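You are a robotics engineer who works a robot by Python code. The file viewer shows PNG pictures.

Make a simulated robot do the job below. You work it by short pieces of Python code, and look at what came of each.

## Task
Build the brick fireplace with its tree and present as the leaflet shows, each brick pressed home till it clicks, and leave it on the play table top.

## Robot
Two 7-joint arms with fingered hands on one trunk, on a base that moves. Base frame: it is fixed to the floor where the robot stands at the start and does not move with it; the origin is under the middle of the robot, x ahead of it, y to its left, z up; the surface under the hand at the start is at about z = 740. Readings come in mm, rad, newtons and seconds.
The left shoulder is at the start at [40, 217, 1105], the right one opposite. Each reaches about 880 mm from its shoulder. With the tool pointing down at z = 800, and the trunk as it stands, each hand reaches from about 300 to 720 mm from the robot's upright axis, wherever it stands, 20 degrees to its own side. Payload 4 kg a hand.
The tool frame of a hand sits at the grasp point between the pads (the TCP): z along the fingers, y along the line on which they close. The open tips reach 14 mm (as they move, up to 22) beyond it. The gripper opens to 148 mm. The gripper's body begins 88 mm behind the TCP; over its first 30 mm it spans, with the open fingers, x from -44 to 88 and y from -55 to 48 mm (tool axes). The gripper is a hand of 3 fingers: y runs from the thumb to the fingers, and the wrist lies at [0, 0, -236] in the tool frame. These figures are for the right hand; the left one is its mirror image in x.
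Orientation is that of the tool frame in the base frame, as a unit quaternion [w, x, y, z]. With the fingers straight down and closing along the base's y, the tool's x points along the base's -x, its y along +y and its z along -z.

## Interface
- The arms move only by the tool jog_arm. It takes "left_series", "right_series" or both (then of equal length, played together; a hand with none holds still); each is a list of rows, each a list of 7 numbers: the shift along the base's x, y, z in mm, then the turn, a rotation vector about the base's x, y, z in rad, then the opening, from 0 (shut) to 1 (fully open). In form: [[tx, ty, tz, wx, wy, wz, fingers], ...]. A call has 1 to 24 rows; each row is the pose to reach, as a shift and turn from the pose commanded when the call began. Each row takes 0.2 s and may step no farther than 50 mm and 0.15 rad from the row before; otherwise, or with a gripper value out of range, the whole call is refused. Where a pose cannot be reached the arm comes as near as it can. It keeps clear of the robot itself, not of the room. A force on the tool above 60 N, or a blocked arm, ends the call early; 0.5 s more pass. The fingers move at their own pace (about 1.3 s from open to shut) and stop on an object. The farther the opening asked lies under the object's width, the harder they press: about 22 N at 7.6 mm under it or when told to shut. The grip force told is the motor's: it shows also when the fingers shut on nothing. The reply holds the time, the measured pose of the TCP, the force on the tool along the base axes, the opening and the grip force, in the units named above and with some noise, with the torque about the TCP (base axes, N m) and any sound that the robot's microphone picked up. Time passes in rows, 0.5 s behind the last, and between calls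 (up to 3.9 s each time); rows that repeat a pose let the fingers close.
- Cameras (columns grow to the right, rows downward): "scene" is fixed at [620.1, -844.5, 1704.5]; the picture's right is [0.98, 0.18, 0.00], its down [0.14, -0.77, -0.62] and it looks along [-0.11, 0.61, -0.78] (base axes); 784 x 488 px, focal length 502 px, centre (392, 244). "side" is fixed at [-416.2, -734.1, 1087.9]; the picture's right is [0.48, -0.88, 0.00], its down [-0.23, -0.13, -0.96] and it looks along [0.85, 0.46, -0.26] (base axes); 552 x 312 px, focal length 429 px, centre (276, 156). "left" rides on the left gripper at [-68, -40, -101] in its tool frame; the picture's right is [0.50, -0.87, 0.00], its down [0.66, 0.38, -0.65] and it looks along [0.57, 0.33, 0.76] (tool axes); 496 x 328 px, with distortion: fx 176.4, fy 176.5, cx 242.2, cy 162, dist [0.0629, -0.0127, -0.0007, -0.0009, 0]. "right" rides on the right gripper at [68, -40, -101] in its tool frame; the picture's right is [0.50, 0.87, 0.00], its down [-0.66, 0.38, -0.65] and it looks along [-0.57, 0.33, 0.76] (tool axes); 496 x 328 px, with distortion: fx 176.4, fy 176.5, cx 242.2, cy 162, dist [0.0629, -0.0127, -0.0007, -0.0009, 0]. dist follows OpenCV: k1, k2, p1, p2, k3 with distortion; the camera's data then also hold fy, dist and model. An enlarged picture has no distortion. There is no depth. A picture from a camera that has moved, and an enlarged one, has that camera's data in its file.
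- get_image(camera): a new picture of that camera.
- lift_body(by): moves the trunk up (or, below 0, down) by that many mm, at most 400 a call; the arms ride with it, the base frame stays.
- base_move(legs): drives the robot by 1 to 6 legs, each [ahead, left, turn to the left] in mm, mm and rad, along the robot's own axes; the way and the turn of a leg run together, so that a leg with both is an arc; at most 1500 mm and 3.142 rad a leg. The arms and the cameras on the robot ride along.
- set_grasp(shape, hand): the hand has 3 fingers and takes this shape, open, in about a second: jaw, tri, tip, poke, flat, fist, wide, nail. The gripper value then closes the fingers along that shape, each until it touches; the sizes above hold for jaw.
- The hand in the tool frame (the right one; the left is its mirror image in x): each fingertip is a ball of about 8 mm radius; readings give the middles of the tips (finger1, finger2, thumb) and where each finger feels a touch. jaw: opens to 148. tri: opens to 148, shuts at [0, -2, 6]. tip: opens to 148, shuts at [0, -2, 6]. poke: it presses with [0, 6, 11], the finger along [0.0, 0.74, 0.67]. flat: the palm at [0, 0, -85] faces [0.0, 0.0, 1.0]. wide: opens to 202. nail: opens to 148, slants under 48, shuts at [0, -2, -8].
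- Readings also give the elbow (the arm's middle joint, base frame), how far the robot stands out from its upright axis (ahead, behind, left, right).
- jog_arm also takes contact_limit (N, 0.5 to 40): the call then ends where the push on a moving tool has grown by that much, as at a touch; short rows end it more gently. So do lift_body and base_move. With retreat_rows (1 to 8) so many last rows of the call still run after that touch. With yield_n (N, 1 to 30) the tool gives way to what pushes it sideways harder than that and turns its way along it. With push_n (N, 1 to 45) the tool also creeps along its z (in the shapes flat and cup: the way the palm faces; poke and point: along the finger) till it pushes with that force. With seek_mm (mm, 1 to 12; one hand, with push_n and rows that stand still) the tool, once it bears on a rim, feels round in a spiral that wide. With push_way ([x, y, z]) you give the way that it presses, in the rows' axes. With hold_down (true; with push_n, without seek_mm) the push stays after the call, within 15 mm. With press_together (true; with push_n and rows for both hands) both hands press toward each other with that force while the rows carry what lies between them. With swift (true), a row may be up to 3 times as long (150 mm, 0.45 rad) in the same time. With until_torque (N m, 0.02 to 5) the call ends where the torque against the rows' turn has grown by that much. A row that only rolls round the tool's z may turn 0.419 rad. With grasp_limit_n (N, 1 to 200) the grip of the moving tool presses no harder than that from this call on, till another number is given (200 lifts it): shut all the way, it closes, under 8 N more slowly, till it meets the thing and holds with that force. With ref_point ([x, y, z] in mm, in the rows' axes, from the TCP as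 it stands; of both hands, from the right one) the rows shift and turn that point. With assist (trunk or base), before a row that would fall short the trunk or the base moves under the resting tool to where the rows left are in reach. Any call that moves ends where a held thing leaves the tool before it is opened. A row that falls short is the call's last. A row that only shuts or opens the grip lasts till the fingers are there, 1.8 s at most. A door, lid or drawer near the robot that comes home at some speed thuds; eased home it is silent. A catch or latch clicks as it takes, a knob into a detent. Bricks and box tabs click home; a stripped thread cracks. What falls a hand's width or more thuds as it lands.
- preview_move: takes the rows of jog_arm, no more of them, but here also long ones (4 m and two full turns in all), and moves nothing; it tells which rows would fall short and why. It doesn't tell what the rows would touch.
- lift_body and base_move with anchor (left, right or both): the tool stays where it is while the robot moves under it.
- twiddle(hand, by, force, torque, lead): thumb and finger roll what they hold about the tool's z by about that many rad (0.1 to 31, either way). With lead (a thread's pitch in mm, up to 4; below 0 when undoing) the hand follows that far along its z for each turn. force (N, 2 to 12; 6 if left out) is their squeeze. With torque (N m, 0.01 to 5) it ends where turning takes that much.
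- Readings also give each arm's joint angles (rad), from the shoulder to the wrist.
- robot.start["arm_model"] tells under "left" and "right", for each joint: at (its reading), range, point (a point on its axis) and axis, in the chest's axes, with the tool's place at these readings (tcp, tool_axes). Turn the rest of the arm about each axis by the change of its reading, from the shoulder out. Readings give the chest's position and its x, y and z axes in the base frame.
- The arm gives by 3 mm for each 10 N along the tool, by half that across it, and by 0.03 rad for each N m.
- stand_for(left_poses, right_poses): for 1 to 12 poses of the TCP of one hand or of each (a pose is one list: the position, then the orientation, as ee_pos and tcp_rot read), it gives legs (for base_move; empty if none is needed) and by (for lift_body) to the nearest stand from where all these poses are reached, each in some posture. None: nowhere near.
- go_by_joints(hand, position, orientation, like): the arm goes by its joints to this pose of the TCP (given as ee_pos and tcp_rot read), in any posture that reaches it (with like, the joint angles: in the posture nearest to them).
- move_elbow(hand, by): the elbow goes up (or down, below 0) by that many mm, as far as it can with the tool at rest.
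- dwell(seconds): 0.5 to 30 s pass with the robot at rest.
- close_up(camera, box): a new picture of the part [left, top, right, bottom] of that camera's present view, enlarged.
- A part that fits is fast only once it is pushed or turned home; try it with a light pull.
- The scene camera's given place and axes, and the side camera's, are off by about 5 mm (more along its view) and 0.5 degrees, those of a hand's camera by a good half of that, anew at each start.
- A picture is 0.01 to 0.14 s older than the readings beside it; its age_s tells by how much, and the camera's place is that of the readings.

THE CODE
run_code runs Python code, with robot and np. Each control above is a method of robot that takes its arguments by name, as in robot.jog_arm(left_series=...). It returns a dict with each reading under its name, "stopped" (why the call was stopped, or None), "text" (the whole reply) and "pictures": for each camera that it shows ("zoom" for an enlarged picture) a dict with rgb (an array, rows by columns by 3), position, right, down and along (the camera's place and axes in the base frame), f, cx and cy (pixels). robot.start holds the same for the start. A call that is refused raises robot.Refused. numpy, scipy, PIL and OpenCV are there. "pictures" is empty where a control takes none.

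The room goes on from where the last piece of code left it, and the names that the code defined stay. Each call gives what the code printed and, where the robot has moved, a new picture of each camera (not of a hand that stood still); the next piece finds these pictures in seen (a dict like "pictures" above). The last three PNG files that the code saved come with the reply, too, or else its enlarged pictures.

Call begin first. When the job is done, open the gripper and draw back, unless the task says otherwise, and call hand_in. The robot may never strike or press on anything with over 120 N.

Request:
begin()

```text
The code runs in /workdir/runs/start0.
time_s: 0.0
left_ee_pos: [500.9, -1.5, 968.7]
left_tcp_rot: [-0.001, 0.0, 1.0, 0.001]
left_contact_force: [-0.6, -0.4, 0.2]
left_ft_torque: [0.02, -0.01, 0.03]
left_grip_width: 147.9
left_grip_force: 0.0
left_shape: jaw
left_fingertips: [[-71.2, 40.7, 5.3], [70.5, 41.4, 6.0], [-0.6, -82.0, 6.2]]
left_joint angles: [1.805, 0.229, -1.58, 1.55, -1.997, 1.965, -0.888]
left_elbow: [393.5, 270.4, 1187.9]
right_ee_pos: [350.9, -454.0, 969.5]
right_tcp_rot: [0.0, 0.0, 1.0, 0.0]
right_contact_force: [0.2, -0.1, -0.1]
right_ft_torque: [0.0, -0.04, 0.02]
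right_grip_width: 148.0
right_grip_force: 0.0
right_shape: jaw
right_fingertips: [[70.8, 40.3, 6.0], [-71.3, 41.4, 6.2], [0.7, -82.5, 5.8]]
right_joint angles: [-0.075, 2.133, -0.037, 2.065, -1.534, 1.438, 1.585]
right_elbow: [84.3, -527.1, 1295.2]
trunk travel left (down, up): [-275.0, 231.0]
robot x, y, heading: [2.2, -0.6, 0.001]
stands out: [596.0, 276.0, 319.0, 617.0]
chest position: [12.4, -9.4, 1105.4]
chest axes: [[0.9999, 0.0001, -0.011], [0.0, 1.0, 0.0089], [0.011, -0.0089, 0.9999]]
at 0 s; pictures: scene, right, left, side
```

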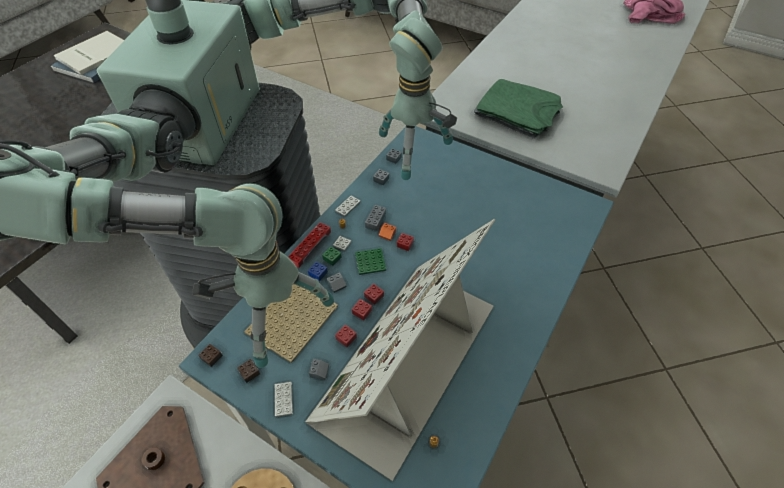

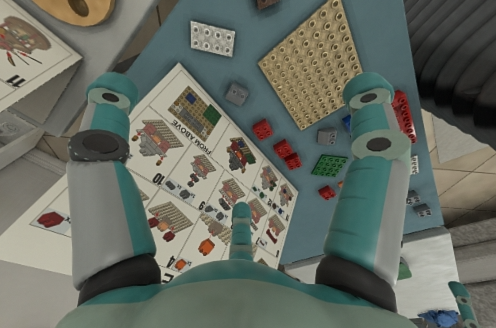

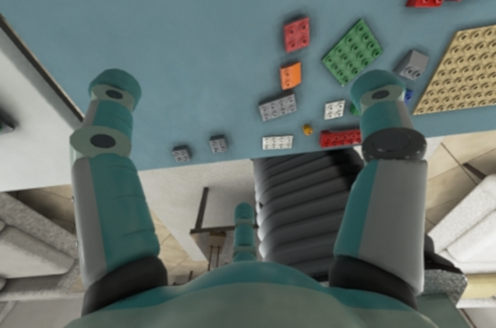

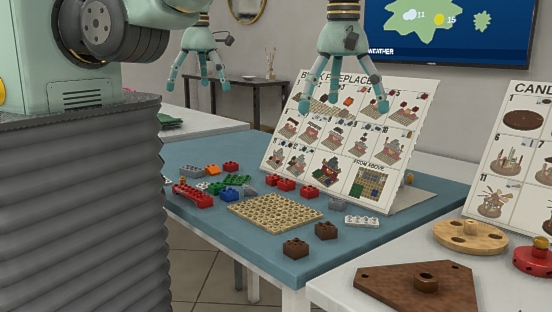

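```python
import time
from PIL import Image
print(robot.start.keys())
print(robot.start['arm_model'])
r=robot.close_up(camera='side', box=[255,60,445,225])
print(r['text'])
z=r['pictures']['zoom']; print(z['rgb'].shape, {k:v for k,v in z.items() if k!='rgb'})
Image.fromarray(z['rgb']).save('a.png')
r=robot.close_up(camera='scene', box=[180,130,480,430])
z=r['pictures']['zoom']; print(z['rgb'].shape)
Image.fromarray(z['rgb']).save('b.png')
```

```text
dict_keys(['stopped', 'text', 'time_s', 'left_ee_pos', 'left_tcp_rot', 'left_contact_force', 'left_ft_torque', 'left_grip_width', 'left_grip_force', 'left_shape', 'left_fingertips', 'left_joint angles', 'left_elbow', 'right_ee_pos', 'right_tcp_rot', 'right_contact_force', 'right_ft_torque', 'right_grip_width', 'right_grip_force', 'right_shape', 'right_fingertips', 'right_joint angles', 'right_elbow', 'trunk travel left (down, up)', 'robot x, y, heading', 'stands out', 'chest position', 'chest axes', 'pictures', 'arm_model'])
{'left': {'at': [1.80537, 0.22881, -1.57987, 1.55003, -1.99631, 1.96576, -0.88907], 'range': [[-1.15192, 2.96706], [-0.40143, 2.56563], [-2.56563, 2.56563], [0.03491, 2.51327], [-2.86234, 2.86234], [-2.86234, 2.86234], [-3.00197, 3.00197]], 'point': [[27.9, 156.3, -1.2], [27.9, 226.4, -1.8], [131.4, 251.5, 23.9], [379.6, 280.8, 85.6], [429.3, 202.2, 97.9], [475.0, 19.2, 109.3], [476.2, 18.3, 54.3]], 'axis': [[-0.0001, -1.0, 0.0089], [-0.2431, 0.0087, 0.97], [-0.9447, -0.2289, -0.2348], [0.2411, 0.0001, -0.9705], [-0.2416, 0.9685, -0.0599], [0.5343, 0.6807, 0.5011], [-0.0226, 0.0167, 0.9996]], 'slides': [False, False, False, False, False, False, False], 'tcp': [480.3, 15.3, -126.3], 'tool_axes': [[-0.9997, -0.0002, -0.0226], [0.0002, 0.9999, -0.0167], [0.0226, -0.0167, -0.9996]]}, 'right': {'at': [-0.07435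, 2.13279, -0.03683, 2.06438, -1.53449, 1.43728, 1.58458], 'range': [[-1.15192, 2.96706], [-0.40143, 2.56563], [-2.56563, 2.56563], [0.03491, 2.51327], [-2.86234, 2.86234], [-2.86234, 2.86234], [-3.00197, 3.00197]], 'point': [[27.8, -136.5, 1.4], [27.8, -206.7, 2.1], [31.5, -298.9, 61.2], [70.1, -514.6, 196.2], [161.6, -503.3, 179.1], [324.2, -431.5, 115.1], [325.3, -432.4, 60.1]], 'axis': [[-0.0001, -1.0, 0.0089], [-0.998, 0.0007, 0.0633], [0.0337, -0.8414, 0.5393], [0.0904, 0.54, 0.8368], [0.8606, 0.3805, -0.3385], [-0.0004, 0.857, -0.5154], [0.0212, -0.0175, -0.9996]], 'slides': [False, False, False, False, False, False, False], 'tcp': [329.2, -435.6, -120.5], 'tool_axes': [[-0.9998, 0.0008, -0.0212], [0.0011, 0.9999, -0.0175], [0.0212, -0.0175, -0.9996]]}}
1.89 times; it has an f, cx and cy of its own
(312, 552, 3) {'position': array([-416.2, -734.1, 1087.9]), 'right': array([ 0.4766, -0.8791,  0.    ]), 'down': array([-0.2309, -0.1251, -0.9649]), 'along': array([ 0.8483,  0.4598, -0.2626]), 'f': 810.5, 'cx': 136.1, 'cy': 181.5, 'age_s': 0.075}
(488, 784, 3)
at 0 s; pictures: a.png, b.png
```

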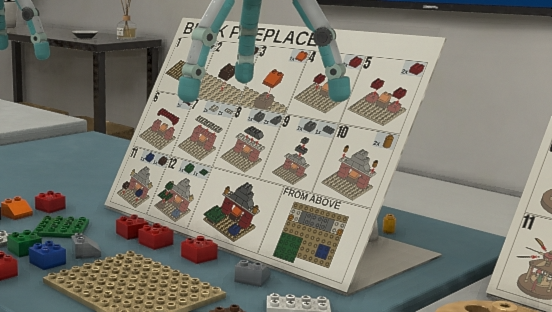

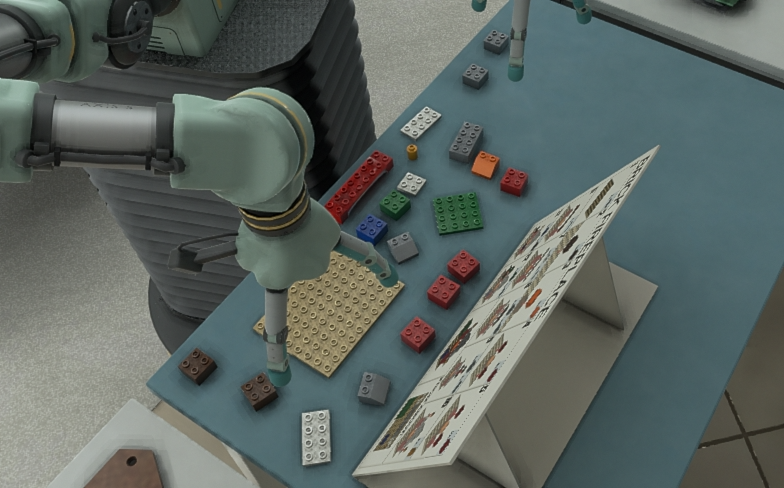

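```python
def zoom(cam, box, name=None):
    r=robot.close_up(camera=cam, box=[float(b) for b in box])
    z=r['pictures']['zoom']
    if name: Image.fromarray(z['rgb']).save(name)
    return z
zs=[]
for (x,y) in [(262,70),(340,70),(255,115),(335,115),(255,160),(335,160)]:
    zs.append(zoom('side',[x,y,x+92,y+52])['rgb'])
im=np.vstack([np.hstack(zs[0:2]),np.hstack(zs[2:4]),np.hstack(zs[4:6])])
Image.fromarray(im).save('a.png')
z=zoom('right',[130,60,310,260],'b.png')
```

```text
at 0 s; pictures: a.png, b.png
```

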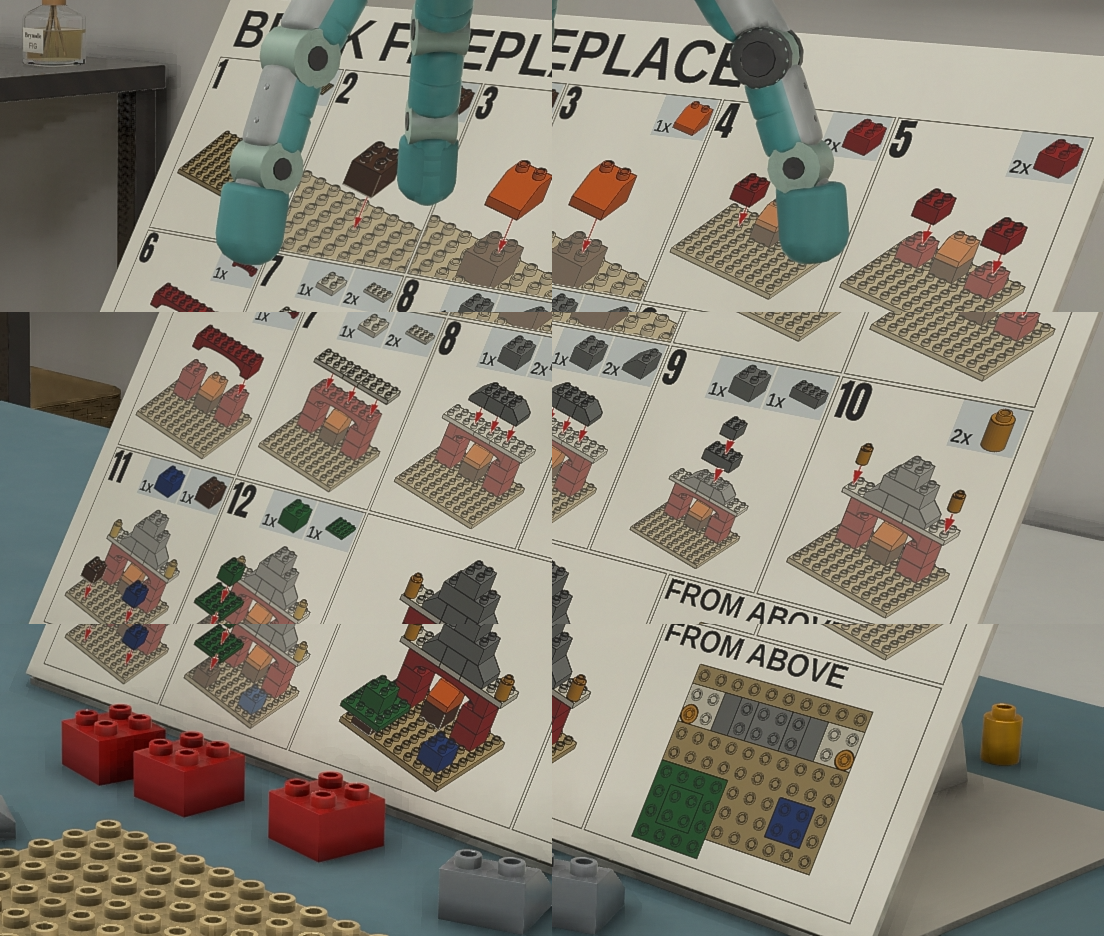

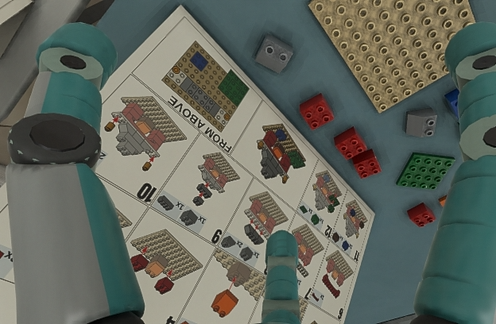

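```python
import cv2
from scipy.spatial.transform import Rotation as Rot
np.set_printoptions(precision=3, suppress=True, linewidth=160)
def q2R(q): return Rot.from_quat([q[1],q[2],q[3],q[0]]).as_matrix()
def R2q(R):
    q=Rot.from_matrix(R).as_quat(); return [float(q[3]),float(q[0]),float(q[1]),float(q[2])]
def camR(c):
    M=np.array([c['right'],c['down'],c['along']],float)
    U,S,Vt=np.linalg.svd(M); return U@Vt
def camK(c):
    return np.array([[c['f'],0,c['cx']],[0,c.get('fy',c['f']),c['cy']],[0,0,1.]])
def ray(c,uv):
    uv=np.array(uv,float).reshape(-1,1,2)
    d=np.array(c['dist'],float) if c.get('dist') is not None else None
    n=cv2.undistortPoints(uv,camK(c),d).reshape(-1,2)
    v=np.c_[n,np.ones(len(n))]@camR(c)
    return v/np.linalg.norm(v,axis=1,keepdims=True)
def onz(c,uv,z):
    v=ray(c,uv); p=np.array(c['position'],float)
    return p+v*((z-p[2])/v[:,2])[:,None]
def proj(c,P):
    P=np.array(P,float).reshape(-1,3)
    X=(P-np.array(c['position'],float))@camR(c).T
    d=np.array(c['dist'],float) if c.get('dist') is not None else None
    if d is None:
        return X[:,:2]/X[:,2:]*[c['f'],c.get('fy',c['f'])]+[c['cx'],c['cy']]
    return cv2.projectPoints(X,np.zeros(3),np.zeros(3),camK(c),d)[0].reshape(-1,2)
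def tri(obs):
    A=np.zeros((3,3));b=np.zeros(3)
    for c,uv in obs:
        v=ray(c,uv)[0];M=np.eye(3)-np.outer(v,v);A+=M;b+=M@np.array(c['position'],float)
    P=np.linalg.solve(A,b)
    return P,[float(np.linalg.norm(np.cross(P-np.array(c['position']),ray(c,uv)[0]))) for c,uv in obs]
P0=robot.start['pictures']
for k,c in P0.items(): print(k,{a:b for a,b in c.items() if a!='rgb'})
sc,sd=P0['scene'],P0['side']
print('leaf BR',tri([(sc,(306,421)),(sd,(386,214))]))
print('leaf TR',tri([(sc,(365,414)),(sd,(433,80))]))
print('leaf TL',tri([(sc,(494,220)),(sd,(301,69))]))
print('tablecorner',tri([(sc,(180,366)),(sd,(295,280))]))
print(onz(sc,[(180,366),(290,362),(337,306),(245,334),(434,441),(210,355),(394,155),(370,262)],740))
```

```text
scene {'position': array([ 620.1, -844.5, 1704.5]), 'right': array([0.984, 0.178, 0.   ]), 'down': array([ 0.139, -0.769, -0.624]), 'along': array([-0.111,  0.614, -0.782]), 'f': 501.5, 'cx': 392.0, 'cy': 244.0, 'age_s': 0.1}
right {'position': array([ 282.6, -491.7, 1071.3]), 'right': array([-0.5  ,  0.866, -0.   ]), 'down': array([0.655, 0.379, 0.653]), 'along': array([ 0.566,  0.326, -0.757]), 'f': 176.4, 'cx': 242.2, 'cy': 162.0, 'fy': 176.5, 'dist': array([ 0.063, -0.013, -0.001, -0.001,  0.   ]), 'model': 'radial', 'age_s': 0.036}
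left {'position': array([ 569.8,  -42.7, 1069.8]), 'right': array([-0.501, -0.866, -0.001]), 'down': array([-0.655,  0.378,  0.654]), 'along': array([-0.566,  0.328, -0.756]), 'f': 176.4, 'cx': 242.2, 'cy': 162.0, 'fy': 176.5, 'dist': array([ 0.063, -0.013, -0.001, -0.001,  0.   ]), 'model': 'radial', 'age_s': 0.043}
side {'position': array([-416.2, -734.1, 1087.9]), 'right': array([ 0.477, -0.879,  0.   ]), 'down': array([-0.231, -0.125, -0.965]), 'along': array([ 0.848,  0.46 , -0.263]), 'f': 428.6, 'cx': 276.0, 'cy': 156.0, 'age_s': 0.075}
leaf BR (array([ 399.388, -545.958,  746.369]), [0.5271611328000456, 0.5271611328001278])
leaf TR (array([ 536.792, -596.284, 1004.023]), [5.791283695885296, 5.791283695885087])
leaf TL (array([ 696.624, -209.91 , 1008.091]), [1.1038269073966125, 1.1038269073966713])
tablecorner (array([ 108.16 , -481.242,  734.459]), [1.5996257150198852, 1.599625715019952])
[[ 110.497 -481.641  740.   ]
 [ 330.819 -432.721  740.   ]
 [ 393.46  -284.114  740.   ]
 [ 215.86  -387.582  740.   ]
 [ 644.538 -537.886  740.   ]
 [ 161.44  -447.373  740.   ]
 [ 430.503  234.681  740.   ]
 [ 441.042 -150.97   740.   ]]
at 0 s; pictures: none, as the robot has not moved
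```

```python
S={'last':robot.start}
def upd(r):
    S['last']=r; return r
def pose(h,r=None):
    r=r or S['last']
    return np.array(r[h+'_ee_pos'],float), q2R(r[h+'_tcp_rot'])
def jog(h,rows,**kw):
    rows=[[float(x) for x in r] for r in rows]
    return upd(robot.jog_arm(**{h+'_series':rows},**kw))
G={'left':1.0,'right':1.0}
r=jog('right',[[0,0,25*i,0,0,0,1] for i in range(1,5)])
print(r['text'])
print(r.keys(), r['pictures'].keys())
```

```text
time_s: 1.4
left_ee_pos: [500.9, -1.4, 968.6]
left_tcp_rot: [-0.001, 0.0, 1.0, 0.001]
left_contact_force: [0.3, -0.9, -0.2]
left_ft_torque: [-0.01, -0.03, 0.0]
left_grip_width: 147.9
left_grip_force: 0.0
left_shape: jaw
left_fingertips: [[-71.2, 40.7, 5.3], [70.5, 41.4, 6.0], [-0.6, -82.0, 6.2]]
left_joint angles: [1.806, 0.227, -1.581, 1.548, -1.995, 1.967, -0.89]
left_elbow: [393.5, 270.4, 1187.9]
right_ee_pos: [349.2, -452.8, 1069.4]
right_tcp_rot: [-0.001, 0.0, 1.0, 0.001]
right_contact_force: [-0.7, 0.5, -0.2]
right_ft_torque: [-0.01, -0.02, 0.04]
right_grip_width: 148.0
right_grip_force: 0.0
right_shape: jaw
right_fingertips: [[70.8, 40.3, 6.0], [-71.3, 41.4, 6.2], [0.7, -82.5, 5.8]]
right_joint angles: [0.028, 2.281, 0.016, 1.913, -1.388, 1.653, 1.347]
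right_elbow: [63.0, -493.8, 1342.9]
right joints allow a turn about the tool's z of: [1.745, -4.189]
trunk travel left (down, up): [-275.0, 231.0]
robot x, y, heading: [2.2, -0.6, 0.001]
stands out: [596.0, 276.0, 319.0, 581.0]
chest position: [12.4, -9.3, 1105.4]
chest axes: [[0.9999, 0.0001, -0.0109], [0.0, 1.0, 0.0089], [0.0109, -0.0089, 0.9999]]
dict_keys(['stopped', 'text', 'time_s', 'left_ee_pos', 'left_tcp_rot', 'left_contact_force', 'left_ft_torque', 'left_grip_width', 'left_grip_force', 'left_shape', 'left_fingertips', 'left_joint angles', 'left_elbow', 'right_ee_pos', 'right_tcp_rot', 'right_contact_force', 'right_ft_torque', 'right_grip_width', 'right_grip_force', 'right_shape', 'right_fingertips', 'right_joint angles', 'right_elbow', "right joints allow a turn about the tool's z of", 'trunk travel left (down, up)', 'robot x, y, heading', 'stands out', 'chest position', 'chest axes', 'pictures']) dict_keys([])
at 1 s; pictures: scene, right, side
```

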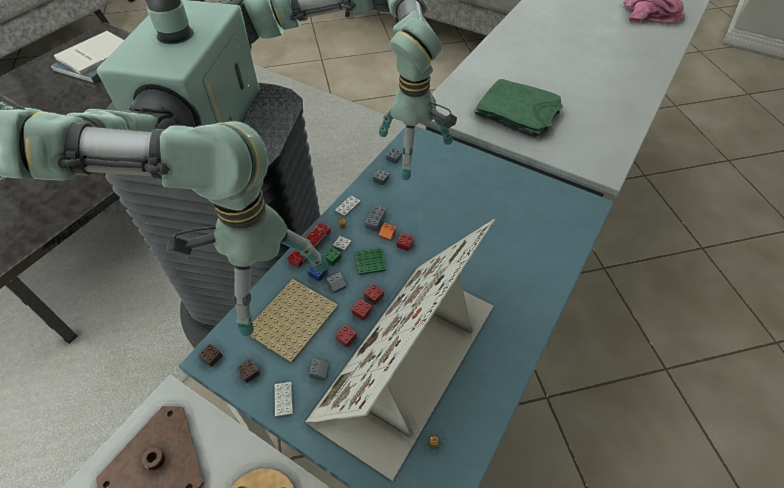

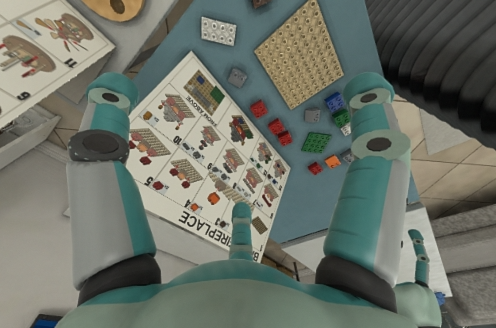

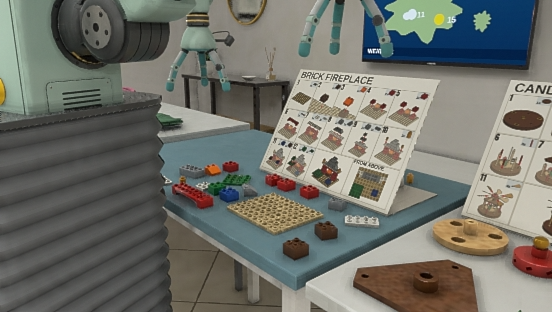

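```python
def warp_plane(c,O,ex,ey,W,H,res):
    # image whose pixel (i,j) is O+ex*i*res+ey*j*res
    jj,ii=np.mgrid[0:H,0:W]
    P=np.array(O,float)+ii.reshape(-1,1)*res*np.array(ex,float)+jj.reshape(-1,1)*res*np.array(ey,float)
    X=(P-np.array(c['position'],float))@camR(c).T
    x=X[:,0]/X[:,2];y=X[:,1]/X[:,2]
    if c.get('dist') is not None:
        k1,k2,p1,p2,k3=c['dist'];r2=x*x+y*y;f=1+k1*r2+k2*r2*r2+k3*r2**3
        x,y=x*f+2*p1*x*y+p2*(r2+2*x*x),y*f+p1*(r2+2*y*y)+2*p2*x*y
    u=(x*c['f']+c['cx']).reshape(H,W).astype(np.float32);v=(y*c.get('fy',c['f'])+c['cy']).reshape(H,W).astype(np.float32)
    h,w=c['rgb'].shape[:2]
    m=(u>=0)&(u<=w-1)&(v>=0)&(v<=h-1)&(X[:,2].reshape(H,W)>0)
    return cv2.remap(c['rgb'],u,v,cv2.INTER_CUBIC),m
def mosaic(cs,O,ex,ey,W,H,res):
    acc=np.zeros((H,W,3));n=np.zeros((H,W))
    for c in cs:
        im,m=warp_plane(c,O,ex,ey,W,H,res);acc+=im*m[...,None];n+=m
    return (acc/np.maximum(n,1)[...,None]).astype(np.uint8)
tiles=[zoom('side',[x,y,x+92,y+52]) for x in (255,300,345) for y in (65,90,115,140,165)]
TL=np.array([696.6,-209.9,1006]);TR=np.array([536.8,-596.3,1006]);BR=np.array([399.4,-546,746.4])
ex=(TR-TL)/np.linalg.norm(TR-TL);ey=BR-TR;ey-=ex*(ey@ex);ey/=np.linalg.norm(ey)
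LEAF=(TL,ex,ey)
im=mosaic(tiles,TL-ex*10-ey*5,ex,ey,1760,1240,0.25)
Image.fromarray(im).save('a.png')
```

```text
at 1 s; pictures: a.png
```

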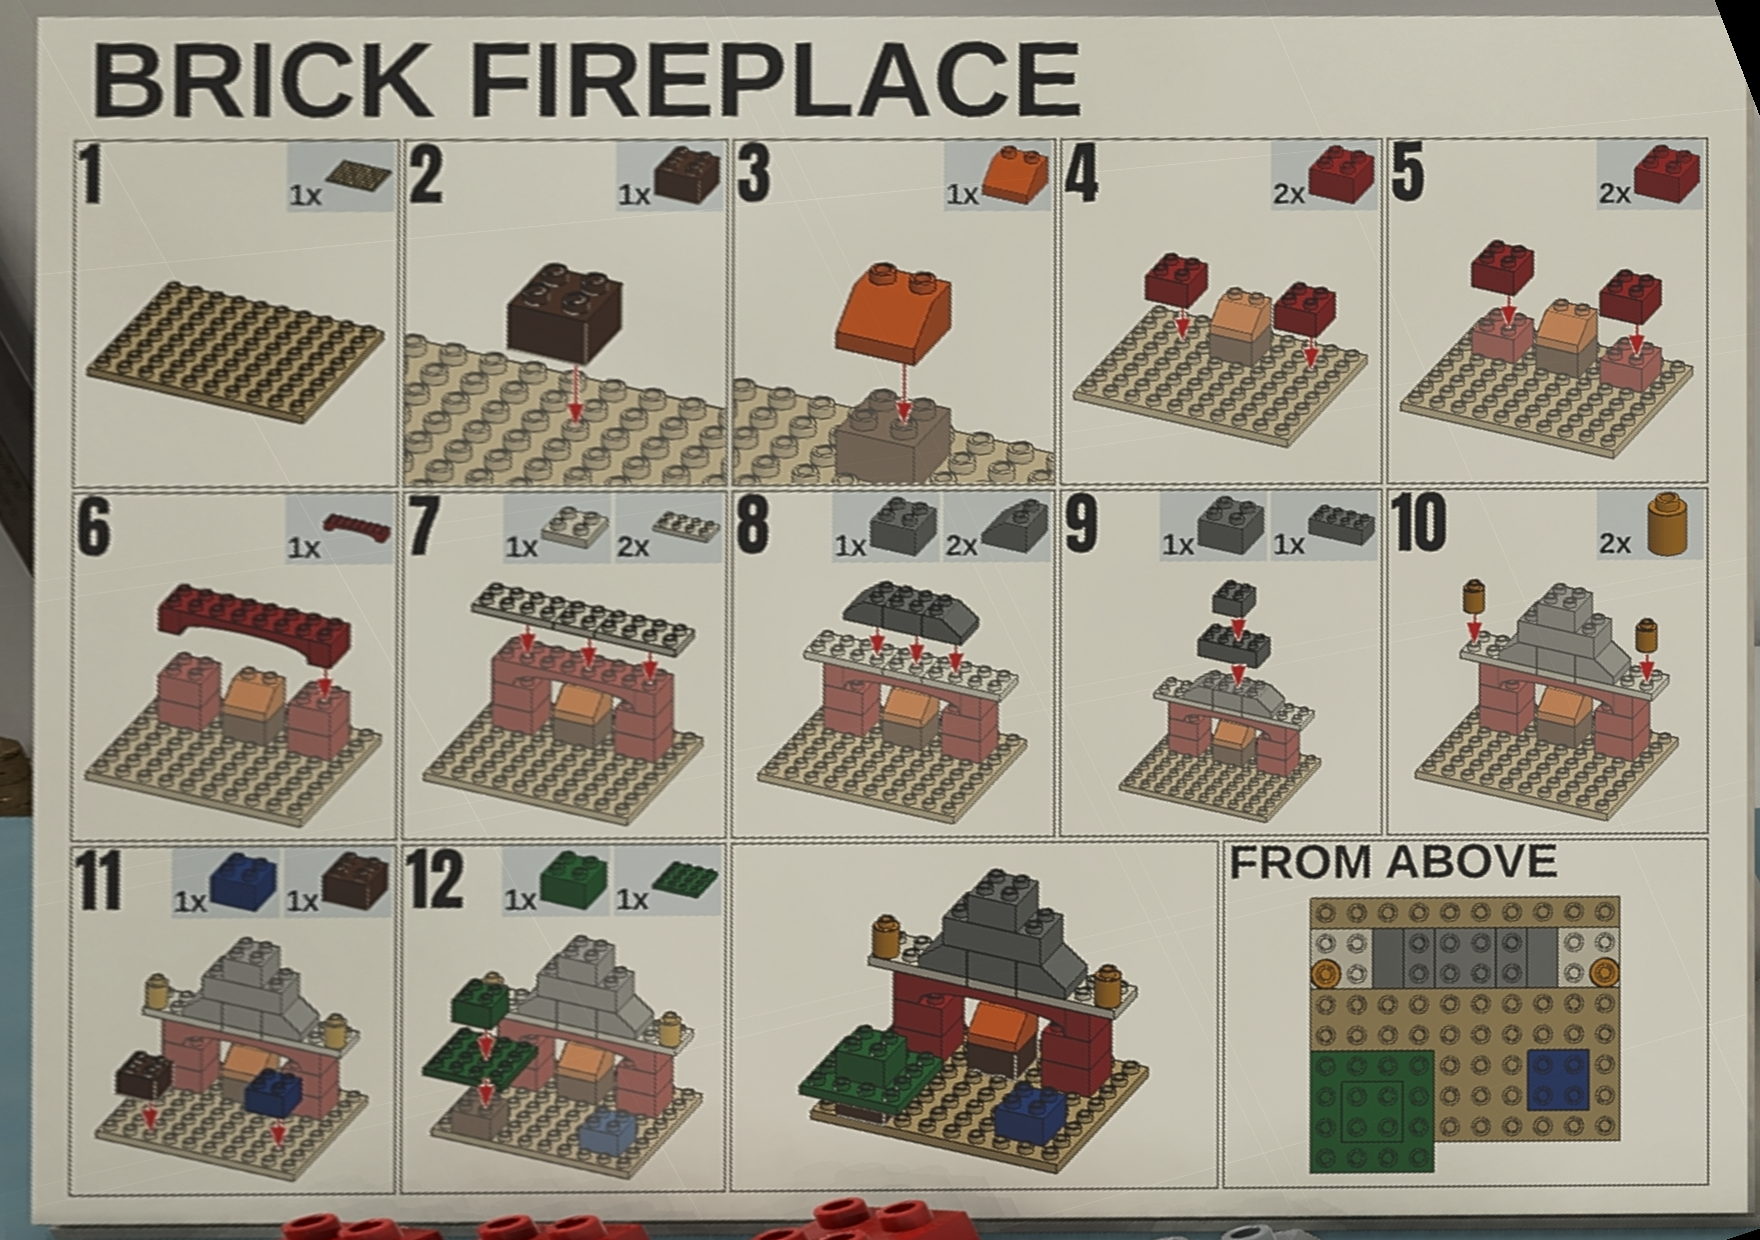

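```python
Image.fromarray(im).save('leaflet_full.png')
for shp in ['jaw','tri','tip','nail']:
    r=upd(robot.set_grasp(shape=shp,hand='left'))
    print(shp,r['left_grip_width'],r['left_fingertips'])
    for g in [0.6,0.4,0.3,0.22,0.15,0.1,0.0]:
        r=jog('left',[[0,0,0,0,0,0,g]])
        print('  ',g,r['left_grip_width'],r['left_grip_force'],r['left_fingertips'],r['time_s'])
r=jog('left',[[0,0,0,0,0,0,0.25]])
z1=zoom('side',[160,10,252,100],'a.png')
```

```text
jaw 147.9 [[-71.2, 40.7, 5.3], [70.5, 41.4, 6.0], [-0.6, -82.0, 6.2]]
   0.6 89.4 0.1 [[-45.3, 25.8, 5.6], [44.1, 26.5, 6.0], [0.4, -52.8, 6.2]] 5.0
   0.4 58.6 0.0 [[-31.5, 17.7, 6.5], [31.8, 18.3, 6.2], [0.5, -38.7, 6.6]] 6.4
   0.3 44.2 0.0 [[-24.7, 13.5, 5.8], [25.8, 14.3, 4.5], [0.3, -29.8, 5.0]] 7.2
   0.22 31.7 0.0 [[-20.6, 12.1, 6.1], [20.6, 11.2, 6.3], [-0.4, -24.1, 6.3]] 8.4
   0.15 19.7 0.1 [[-10.0, 6.2, 2.7], [10.8, 6.3, 3.7], [0.6, -15.5, 4.1]] 9.3
   0.1 14.3 0.0 [[-11.4, 6.1, 4.2], [11.3, 5.6, 4.6], [0.4, -14.0, 4.9]] 10.3
   0.0 0.0 22.2 [[-4.8, 3.2, 6.1], [5.3, 3.2, 6.4], [-0.1, -6.1, 5.5]] 11.5
tri 138.1 [[-65.3, 36.6, 9.8], [66.3, 38.7, 6.8], [-0.1, -78.3, 7.3]]
   0.6 87.8 0.0 [[-44.8, 25.8, 6.2], [45.0, 25.4, 5.8], [0.0, -52.2, 5.8]] 14.4
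   0.4 59.4 0.1 [[-32.5, 18.2, 6.1], [31.8, 19.0, 6.4], [-0.3, -37.1, 5.7]] 15.7
   0.3 42.8 0.0 [[-24.9, 13.8, 4.3], [24.1, 14.3, 6.3], [0.0, -29.1, 6.2]] 16.8
   0.22 32.4 0.0 [[-18.4, 11.3, 4.5], [18.8, 11.4, 5.1], [-0.5, -21.3, 4.6]] 17.5
   0.15 21.8 0.1 [[-16.3, 9.1, 4.9], [16.9, 10.1, 4.7], [-0.5, -18.2, 6.3]] 18.7
   0.1 14.9 0.1 [[-7.5, 5.3, 2.9], [7.7, 5.4, 3.3], [0.5, -11.4, 3.9]] 19.7
   0.0 0.0 21.4 [[-4.9, 3.8, 5.7], [5.7, 3.8, 6.3], [0.3, -5.3, 6.1]] 20.9
tip 137.0 [[-68.1, 38.5, 6.6], [66.6, 38.9, 6.6], [-0.1, -76.6, 8.0]]
   0.6 88.3 0.0 [[-44.7, 25.6, 7.2], [45.4, 26.1, 5.7], [-0.7, -53.0, 5.6]] 23.6
   0.4 53.5 0.1 [[-26.2, 15.5, 4.0], [26.1, 15.3, 3.5], [0.1, -32.5, 5.1]] 24.6
   0.3 42.9 0.1 [[-25.9, 14.8, 6.3], [25.0, 15.0, 6.2], [-0.1, -30.0, 6.0]] 25.7
   0.22 32.2 0.1 [[-20.0, 11.0, 6.8], [19.3, 12.1, 5.7], [0.1, -23.8, 5.6]] 26.4
   0.15 22.0 0.0 [[-16.5, 9.3, 6.4], [16.5, 8.8, 4.7], [0.5, -18.4, 5.9]] 27.3
   0.1 13.4 0.1 [[-12.1, 6.9, 6.0], [13.4, 7.2, 5.9], [-0.3, -14.6, 6.6]] 28.4
   0.0 0.1 21.5 [[-5.9, 3.8, 6.3], [5.0, 5.0, 5.7], [-0.1, -4.9, 6.4]] 29.6
nail 141.1 [[-66.1, 38.3, 8.8], [66.8, 39.4, 7.4], [0.4, -78.4, 8.6]]
   0.6 89.1 0.1 [[-45.1, 26.0, 5.5], [45.4, 26.0, 5.5], [0.2, -53.1, 6.0]] 32.3
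   0.4 57.8 0.0 [[-31.1, 18.0, -0.5], [32.0, 17.9, -0.6], [0.2, -36.8, -2.4]] 33.7
   0.3 43.1 0.1 [[-25.8, 15.3, -7.5], [25.8, 14.9, -8.0], [-0.5, -30.0, -8.2]] 35.1
   0.22 31.4 0.1 [[-19.4, 11.2, -10.3], [18.6, 11.4, -10.1], [-0.4, -22.7, -8.9]] 36.1
   0.15 20.6 0.0 [[-14.1, 8.0, -9.2], [14.8, 8.9, -8.7], [0.2, -17.8, -8.6]] 37.2
   0.1 14.2 0.0 [[-11.4, 7.3, -9.4], [12.0, 7.2, -9.1], [0.3, -14.7, -8.6]] 38.2
   0.0 0.0 22.3 [[-5.3, 3.7, -8.3], [5.7, 3.7, -7.8], [-0.2, -5.0, -7.7]] 39.4
at 41 s; pictures: scene, left, side, leaflet_full.png, a.png
```

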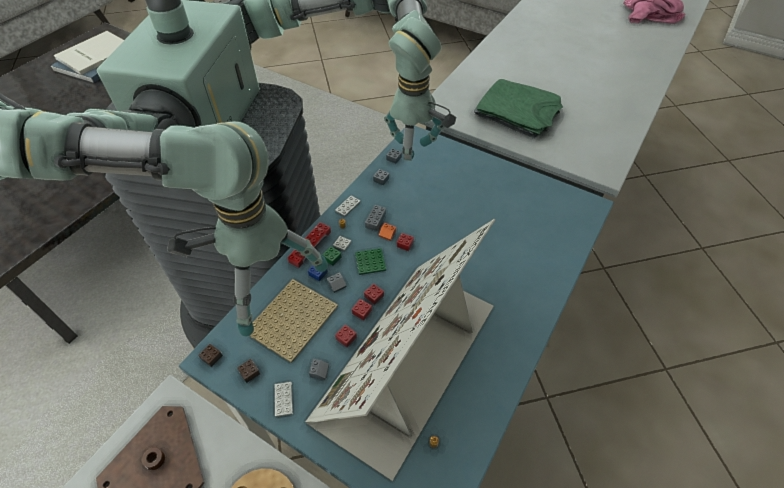

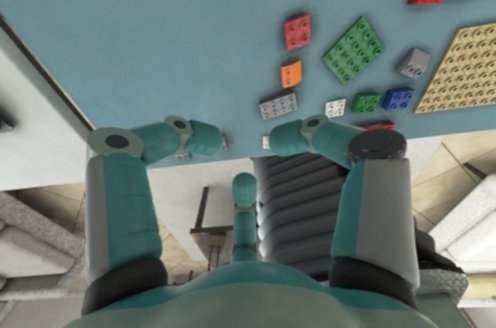

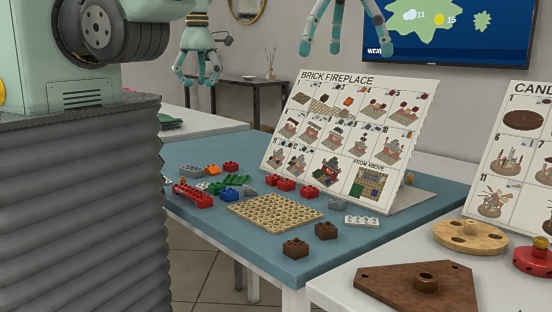

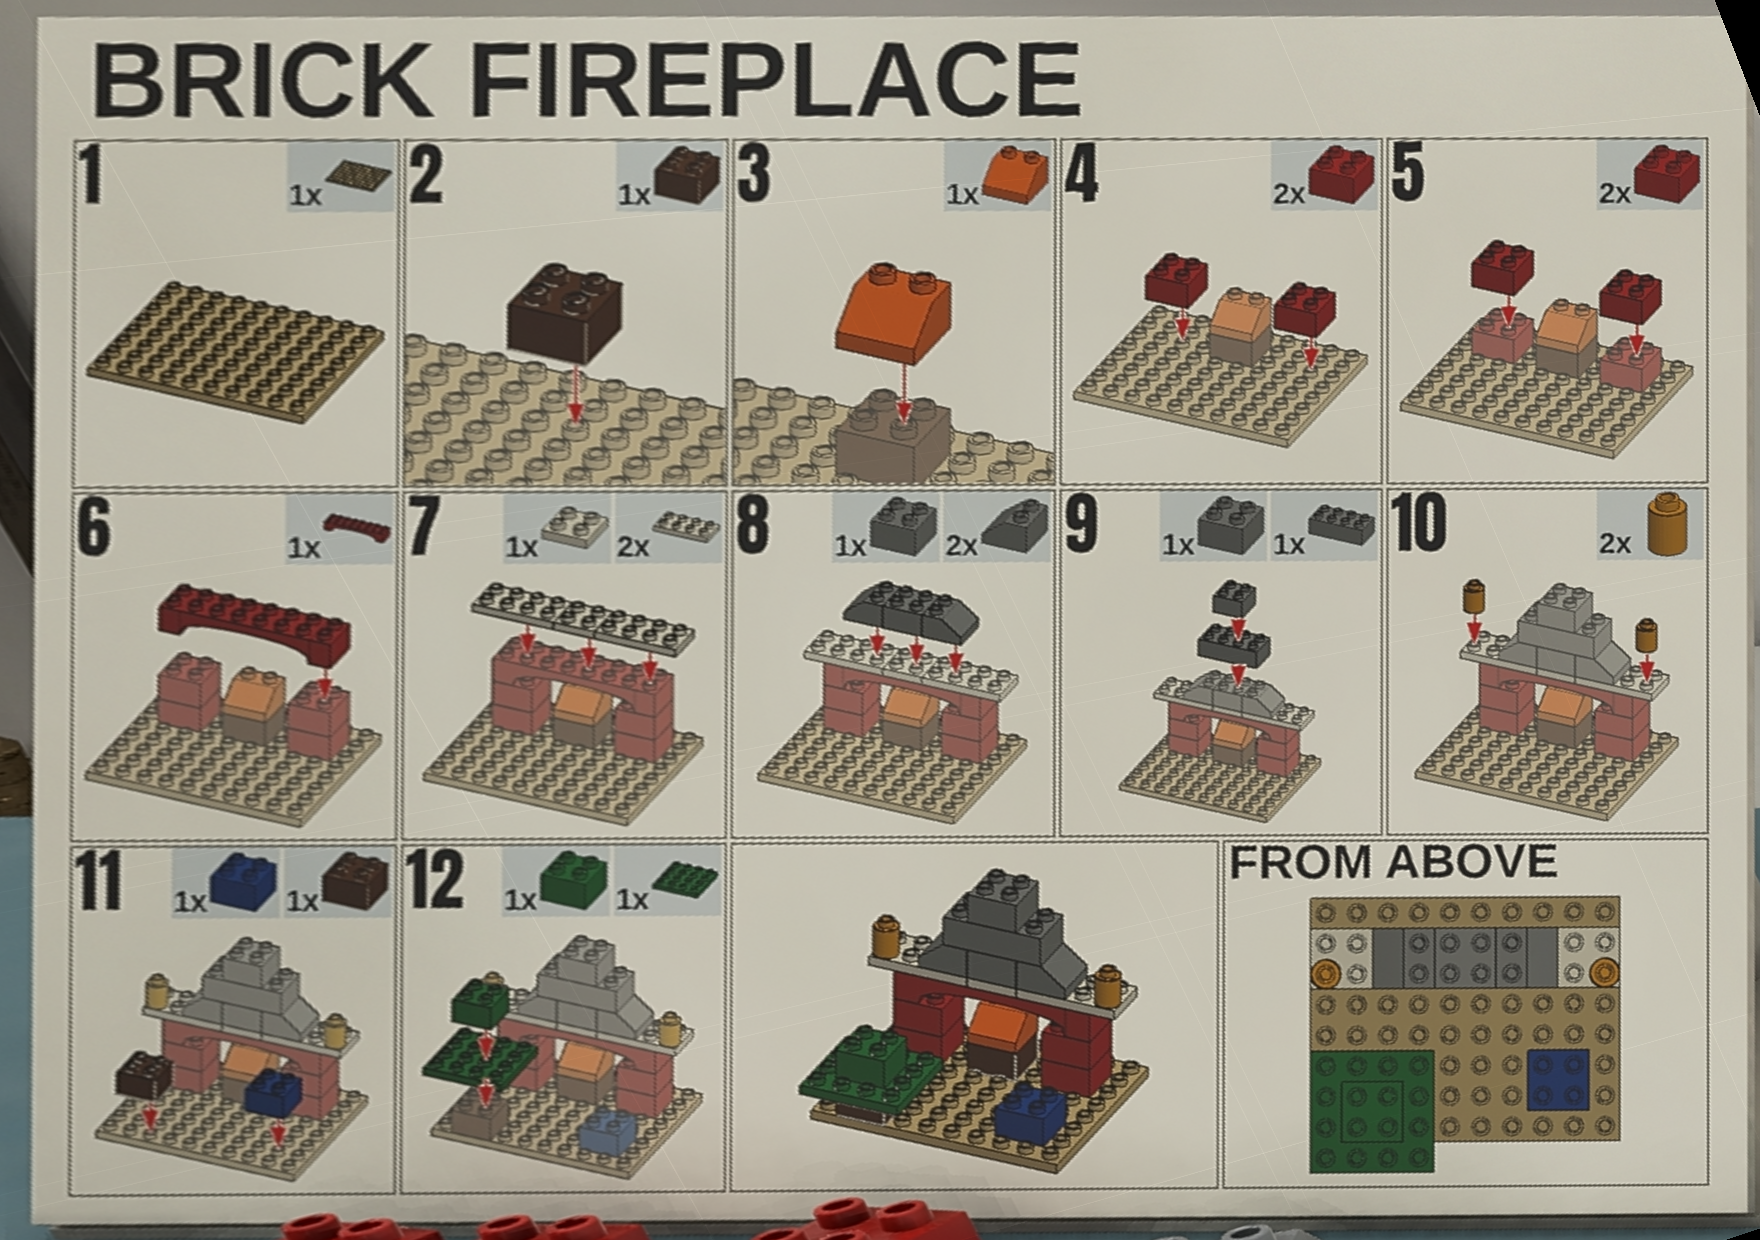

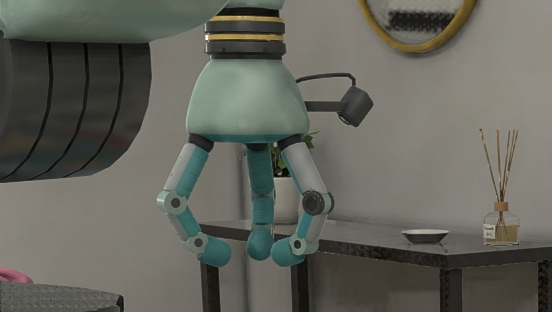

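```python
r=upd(robot.set_grasp(shape='jaw',hand='left'))
r=jog('left',[[0,0,0,0,0,0,0.24]]);r=upd(robot.dwell(seconds=1))
print(r['left_fingertips'],r['left_grip_width'])
z1=zoom('side',[165,30,245,90],'a.png')
def scene_map(z=752,x0=80,x1=700,y0=-620,y1=300,res=0.6,name='b.png',grid=True):
    tiles=[zoom('scene',[x,y,x+196,y+122]) for (x,y) in [(300,130),(260,230),(170,290),(170,360),(300,330),(330,366),(200,200),(400,150),(400,250)]]
    W=int((y1-y0)/res);H=int((x1-x0)/res)
    im=mosaic(tiles,[x1,y1,z],[0,-1,0],[-1,0,0],W,H,res)
    if grid:
        for x in range(int(np.ceil(x0/50))*50,x1,50):
            v=int((x1-x)/res);cv2.line(im,(0,v),(12,v),(255,255,0),1);cv2.putText(im,str(x),(14,v+4),0,0.45,(255,255,0),1)
            for y in range(int(np.ceil(y0/50))*50,y1,50):
                cv2.drawMarker(im,(int((y1-y)/res),v),(255,255,0),0,5,1)
        for y in range(int(np.ceil(y0/50))*50,y1,50):
            u=int((y1-y)/res);cv2.putText(im,str(y),(u-15,H-6),0,0.45,(255,255,0),1)
    Image.fromarray(im).save(name);return im
m0=scene_map(z=759)
```

```text
[[-21.9, 13.5, 5.9], [21.7, 13.1, 5.5], [0.1, -25.4, 5.9]] 34.6
at 45 s; pictures: scene, side, a.png, b.png
```

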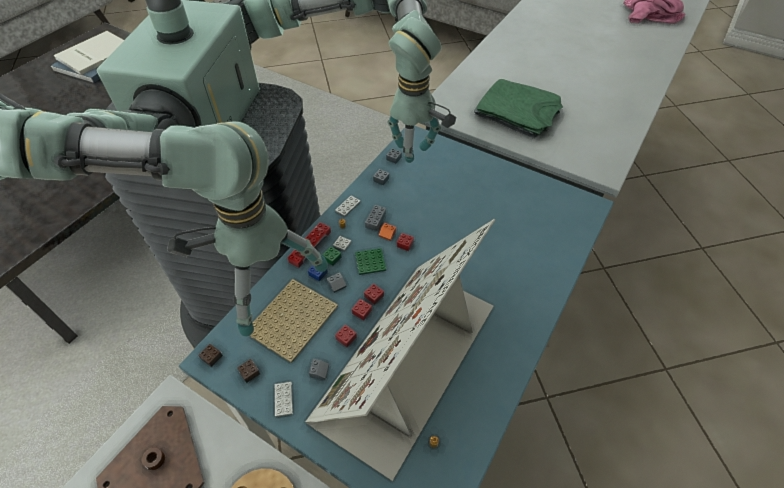

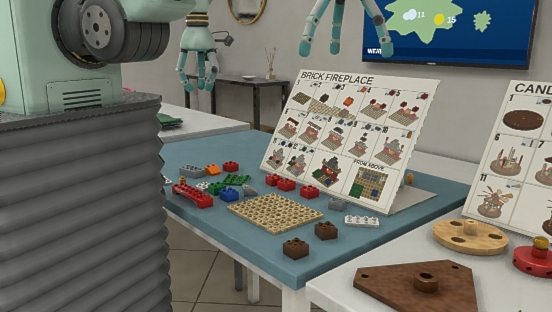

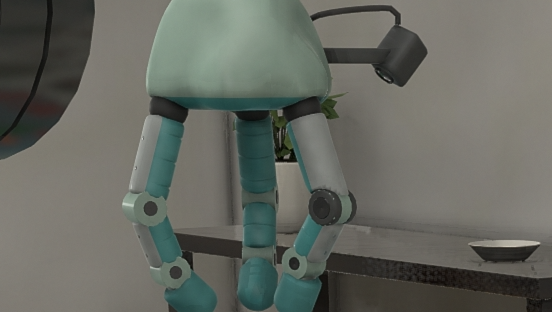

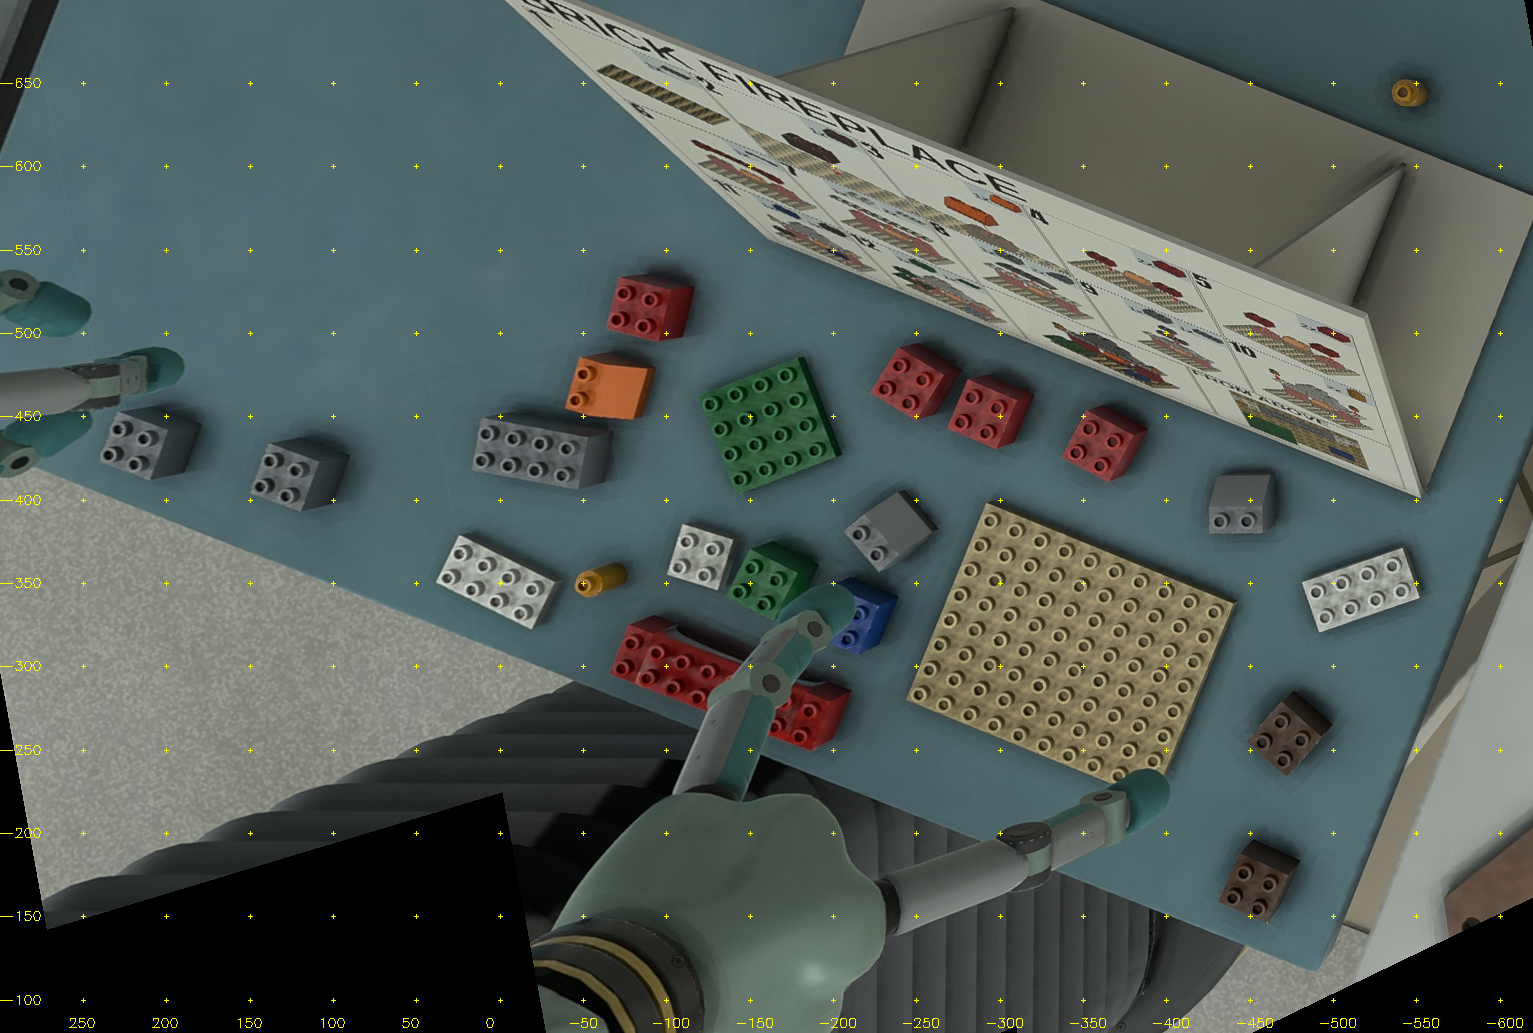

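```python
G['left']=0.24
def Rz(a): return Rot.from_euler('z',a,degrees=True).as_matrix()
D0=np.diag([-1.,1,-1])
def Ry_(yaw): return Rz(yaw)@D0
def yaw_of(R):
    M=R@D0; return np.degrees(np.arctan2(M[1,0]-M[0,1],M[0,0]+M[1,1]))
def tilt_of(R): return np.degrees(np.arccos(np.clip(-R[2,2],-1,1)))
def brief(h,r=None):
    r=r or S['last'];p,R=pose(h,r)
    s=f"{h} p={p} yaw={yaw_of(R):.2f} tilt={tilt_of(R):.2f} F={r[h+'_contact_force']} T={r[h+'_ft_torque']} w={r[h+'_grip_width']} gf={r[h+'_grip_force']} stop={r['stopped']}"
    for k in r:
        if 'sound' in k or 'touch' in k or 'heard' in k: s+=f" | {k}: {r[k]}"
    print(s)
KNOWN=set(robot.start.keys())|{"right joints allow a turn about the tool's z of","left joints allow a turn about the tool's z of"}
def extra(r=None):
    r=r or S['last']
    for l in r['text'].split('\n'):
        if l.split(':')[0] not in KNOWN: print('   >',l)
def rel(h,d,w=(0,0,0),g=None,step=30,astep=0.11,hold=0,**kw):
    d=np.array(d,float);w=np.array(w,float)
    if g is not None: G[h]=g
    n=int(max(1,np.ceil(np.linalg.norm(d)/step),np.ceil(np.linalg.norm(w)/astep)))
    k=int(np.ceil(n/(24-hold)));m=int(np.ceil(n/k))
    for j in range(k):
        rows=[list(d/k*i/m)+list(w/k*i/m)+[G[h]] for i in range(1,m+1)]
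        if j==k-1: rows+= [rows[-1]]*hold
        r=jog(h,rows,**kw)
        if r['stopped']: print('STOPPED',r['stopped']);break
    return r
def goto(h,p=None,R=None,yaw=None,g=None,fix=0,via=0,**kw):
    p0,R0=pose(h)
    if p is None: p=p0
    if yaw is not None: R=Ry_(yaw)
    if R is None: R=R0
    w=Rot.from_matrix(R@R0.T).as_rotvec()
    if via and np.sign(w[2])!=via:
        a=np.linalg.norm(w); w=w/a*(a-2*np.pi)
    r=rel(h,np.array(p,float)-p0,w,g,**kw)
    for i in range(fix):
        if r['stopped']: break
        p0,R0=pose(h)
        r=rel(h,np.array(p,float)-p0,Rot.from_matrix(R@R0.T).as_rotvec(),hold=1)
    return r
r=goto('right',[310,-345,960],yaw=0,g=0.7);brief('right')
r=goto('right',[310,-345,850],yaw=0);brief('right');extra()
for i in range(4):
    r=upd(robot.dwell(seconds=0.5));brief('right');print(r['right_tcp_rot'],r['right_joint angles'])
r=robot.get_image(camera='right');print(r['text']);print(r.keys())
z=zoom('right',[160,50,325,160],'a.png');print({k:v for k,v in z.items() if k!='rgb'})
```

```text
right p=[ 308.4 -345.5  961.5] yaw=0.00 tilt=0.16 F=[0.0, 0.7, 1.1] T=[0.01, 0.04, 0.01] w=101.1 gf=0.1 stop=None
right p=[ 311.4 -342.2  850.3] yaw=-0.11 tilt=0.51 F=[0.1, 0.4, 0.8] T=[-0.01, -0.02, -0.01] w=101.1 gf=0.0 stop=None
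right p=[ 311.7 -342.3  850.3] yaw=-0.11 tilt=0.32 F=[-0.3, 0.5, 0.1] T=[-0.02, 0.0, 0.03] w=101.1 gf=0.0 stop=None
[0.002, 0.001, 1.0, -0.002] [-0.574, 2.176, 0.176, 2.463, -1.906, 1.044, 2.445]
right p=[ 311.7 -342.3  850.3] yaw=-0.11 tilt=0.32 F=[0.4, -0.7, -0.4] T=[0.0, 0.0, 0.0] w=101.1 gf=0.0 stop=None
[0.002, 0.001, 1.0, -0.002] [-0.572, 2.176, 0.176, 2.463, -1.906, 1.044, 2.445]
right p=[ 311.7 -342.3  850.3] yaw=-0.11 tilt=0.32 F=[0.5, 0.4, -0.1] T=[-0.02, 0.0, 0.03] w=101.1 gf=0.1 stop=None
[0.002, 0.001, 1.0, -0.002] [-0.572, 2.176, 0.176, 2.463, -1.906, 1.044, 2.445]
right p=[ 311.7 -342.3  850.3] yaw=-0.11 tilt=0.32 F=[-0.4, -0.2, -0.6] T=[0.02, 0.03, 0.0] w=101.1 gf=0.0 stop=None
[0.002, 0.001, 1.0, -0.002] [-0.572, 2.176, 0.176, 2.463, -1.906, 1.044, 2.445]
taken
dict_keys(['stopped', 'text', 'taken', 'pictures'])
{'position': array([ 242.5, -379.9,  950.7]), 'right': array([-0.499,  0.867, -0.01 ]), 'down': array([0.651, 0.383, 0.655]), 'along': array([ 0.572,  0.321, -0.755]), 'f': 533.0, 'cx': 246.7, 'cy': 330.2, 'age_s': 0.032}
at 51 s; pictures: scene, right, side, a.png
```

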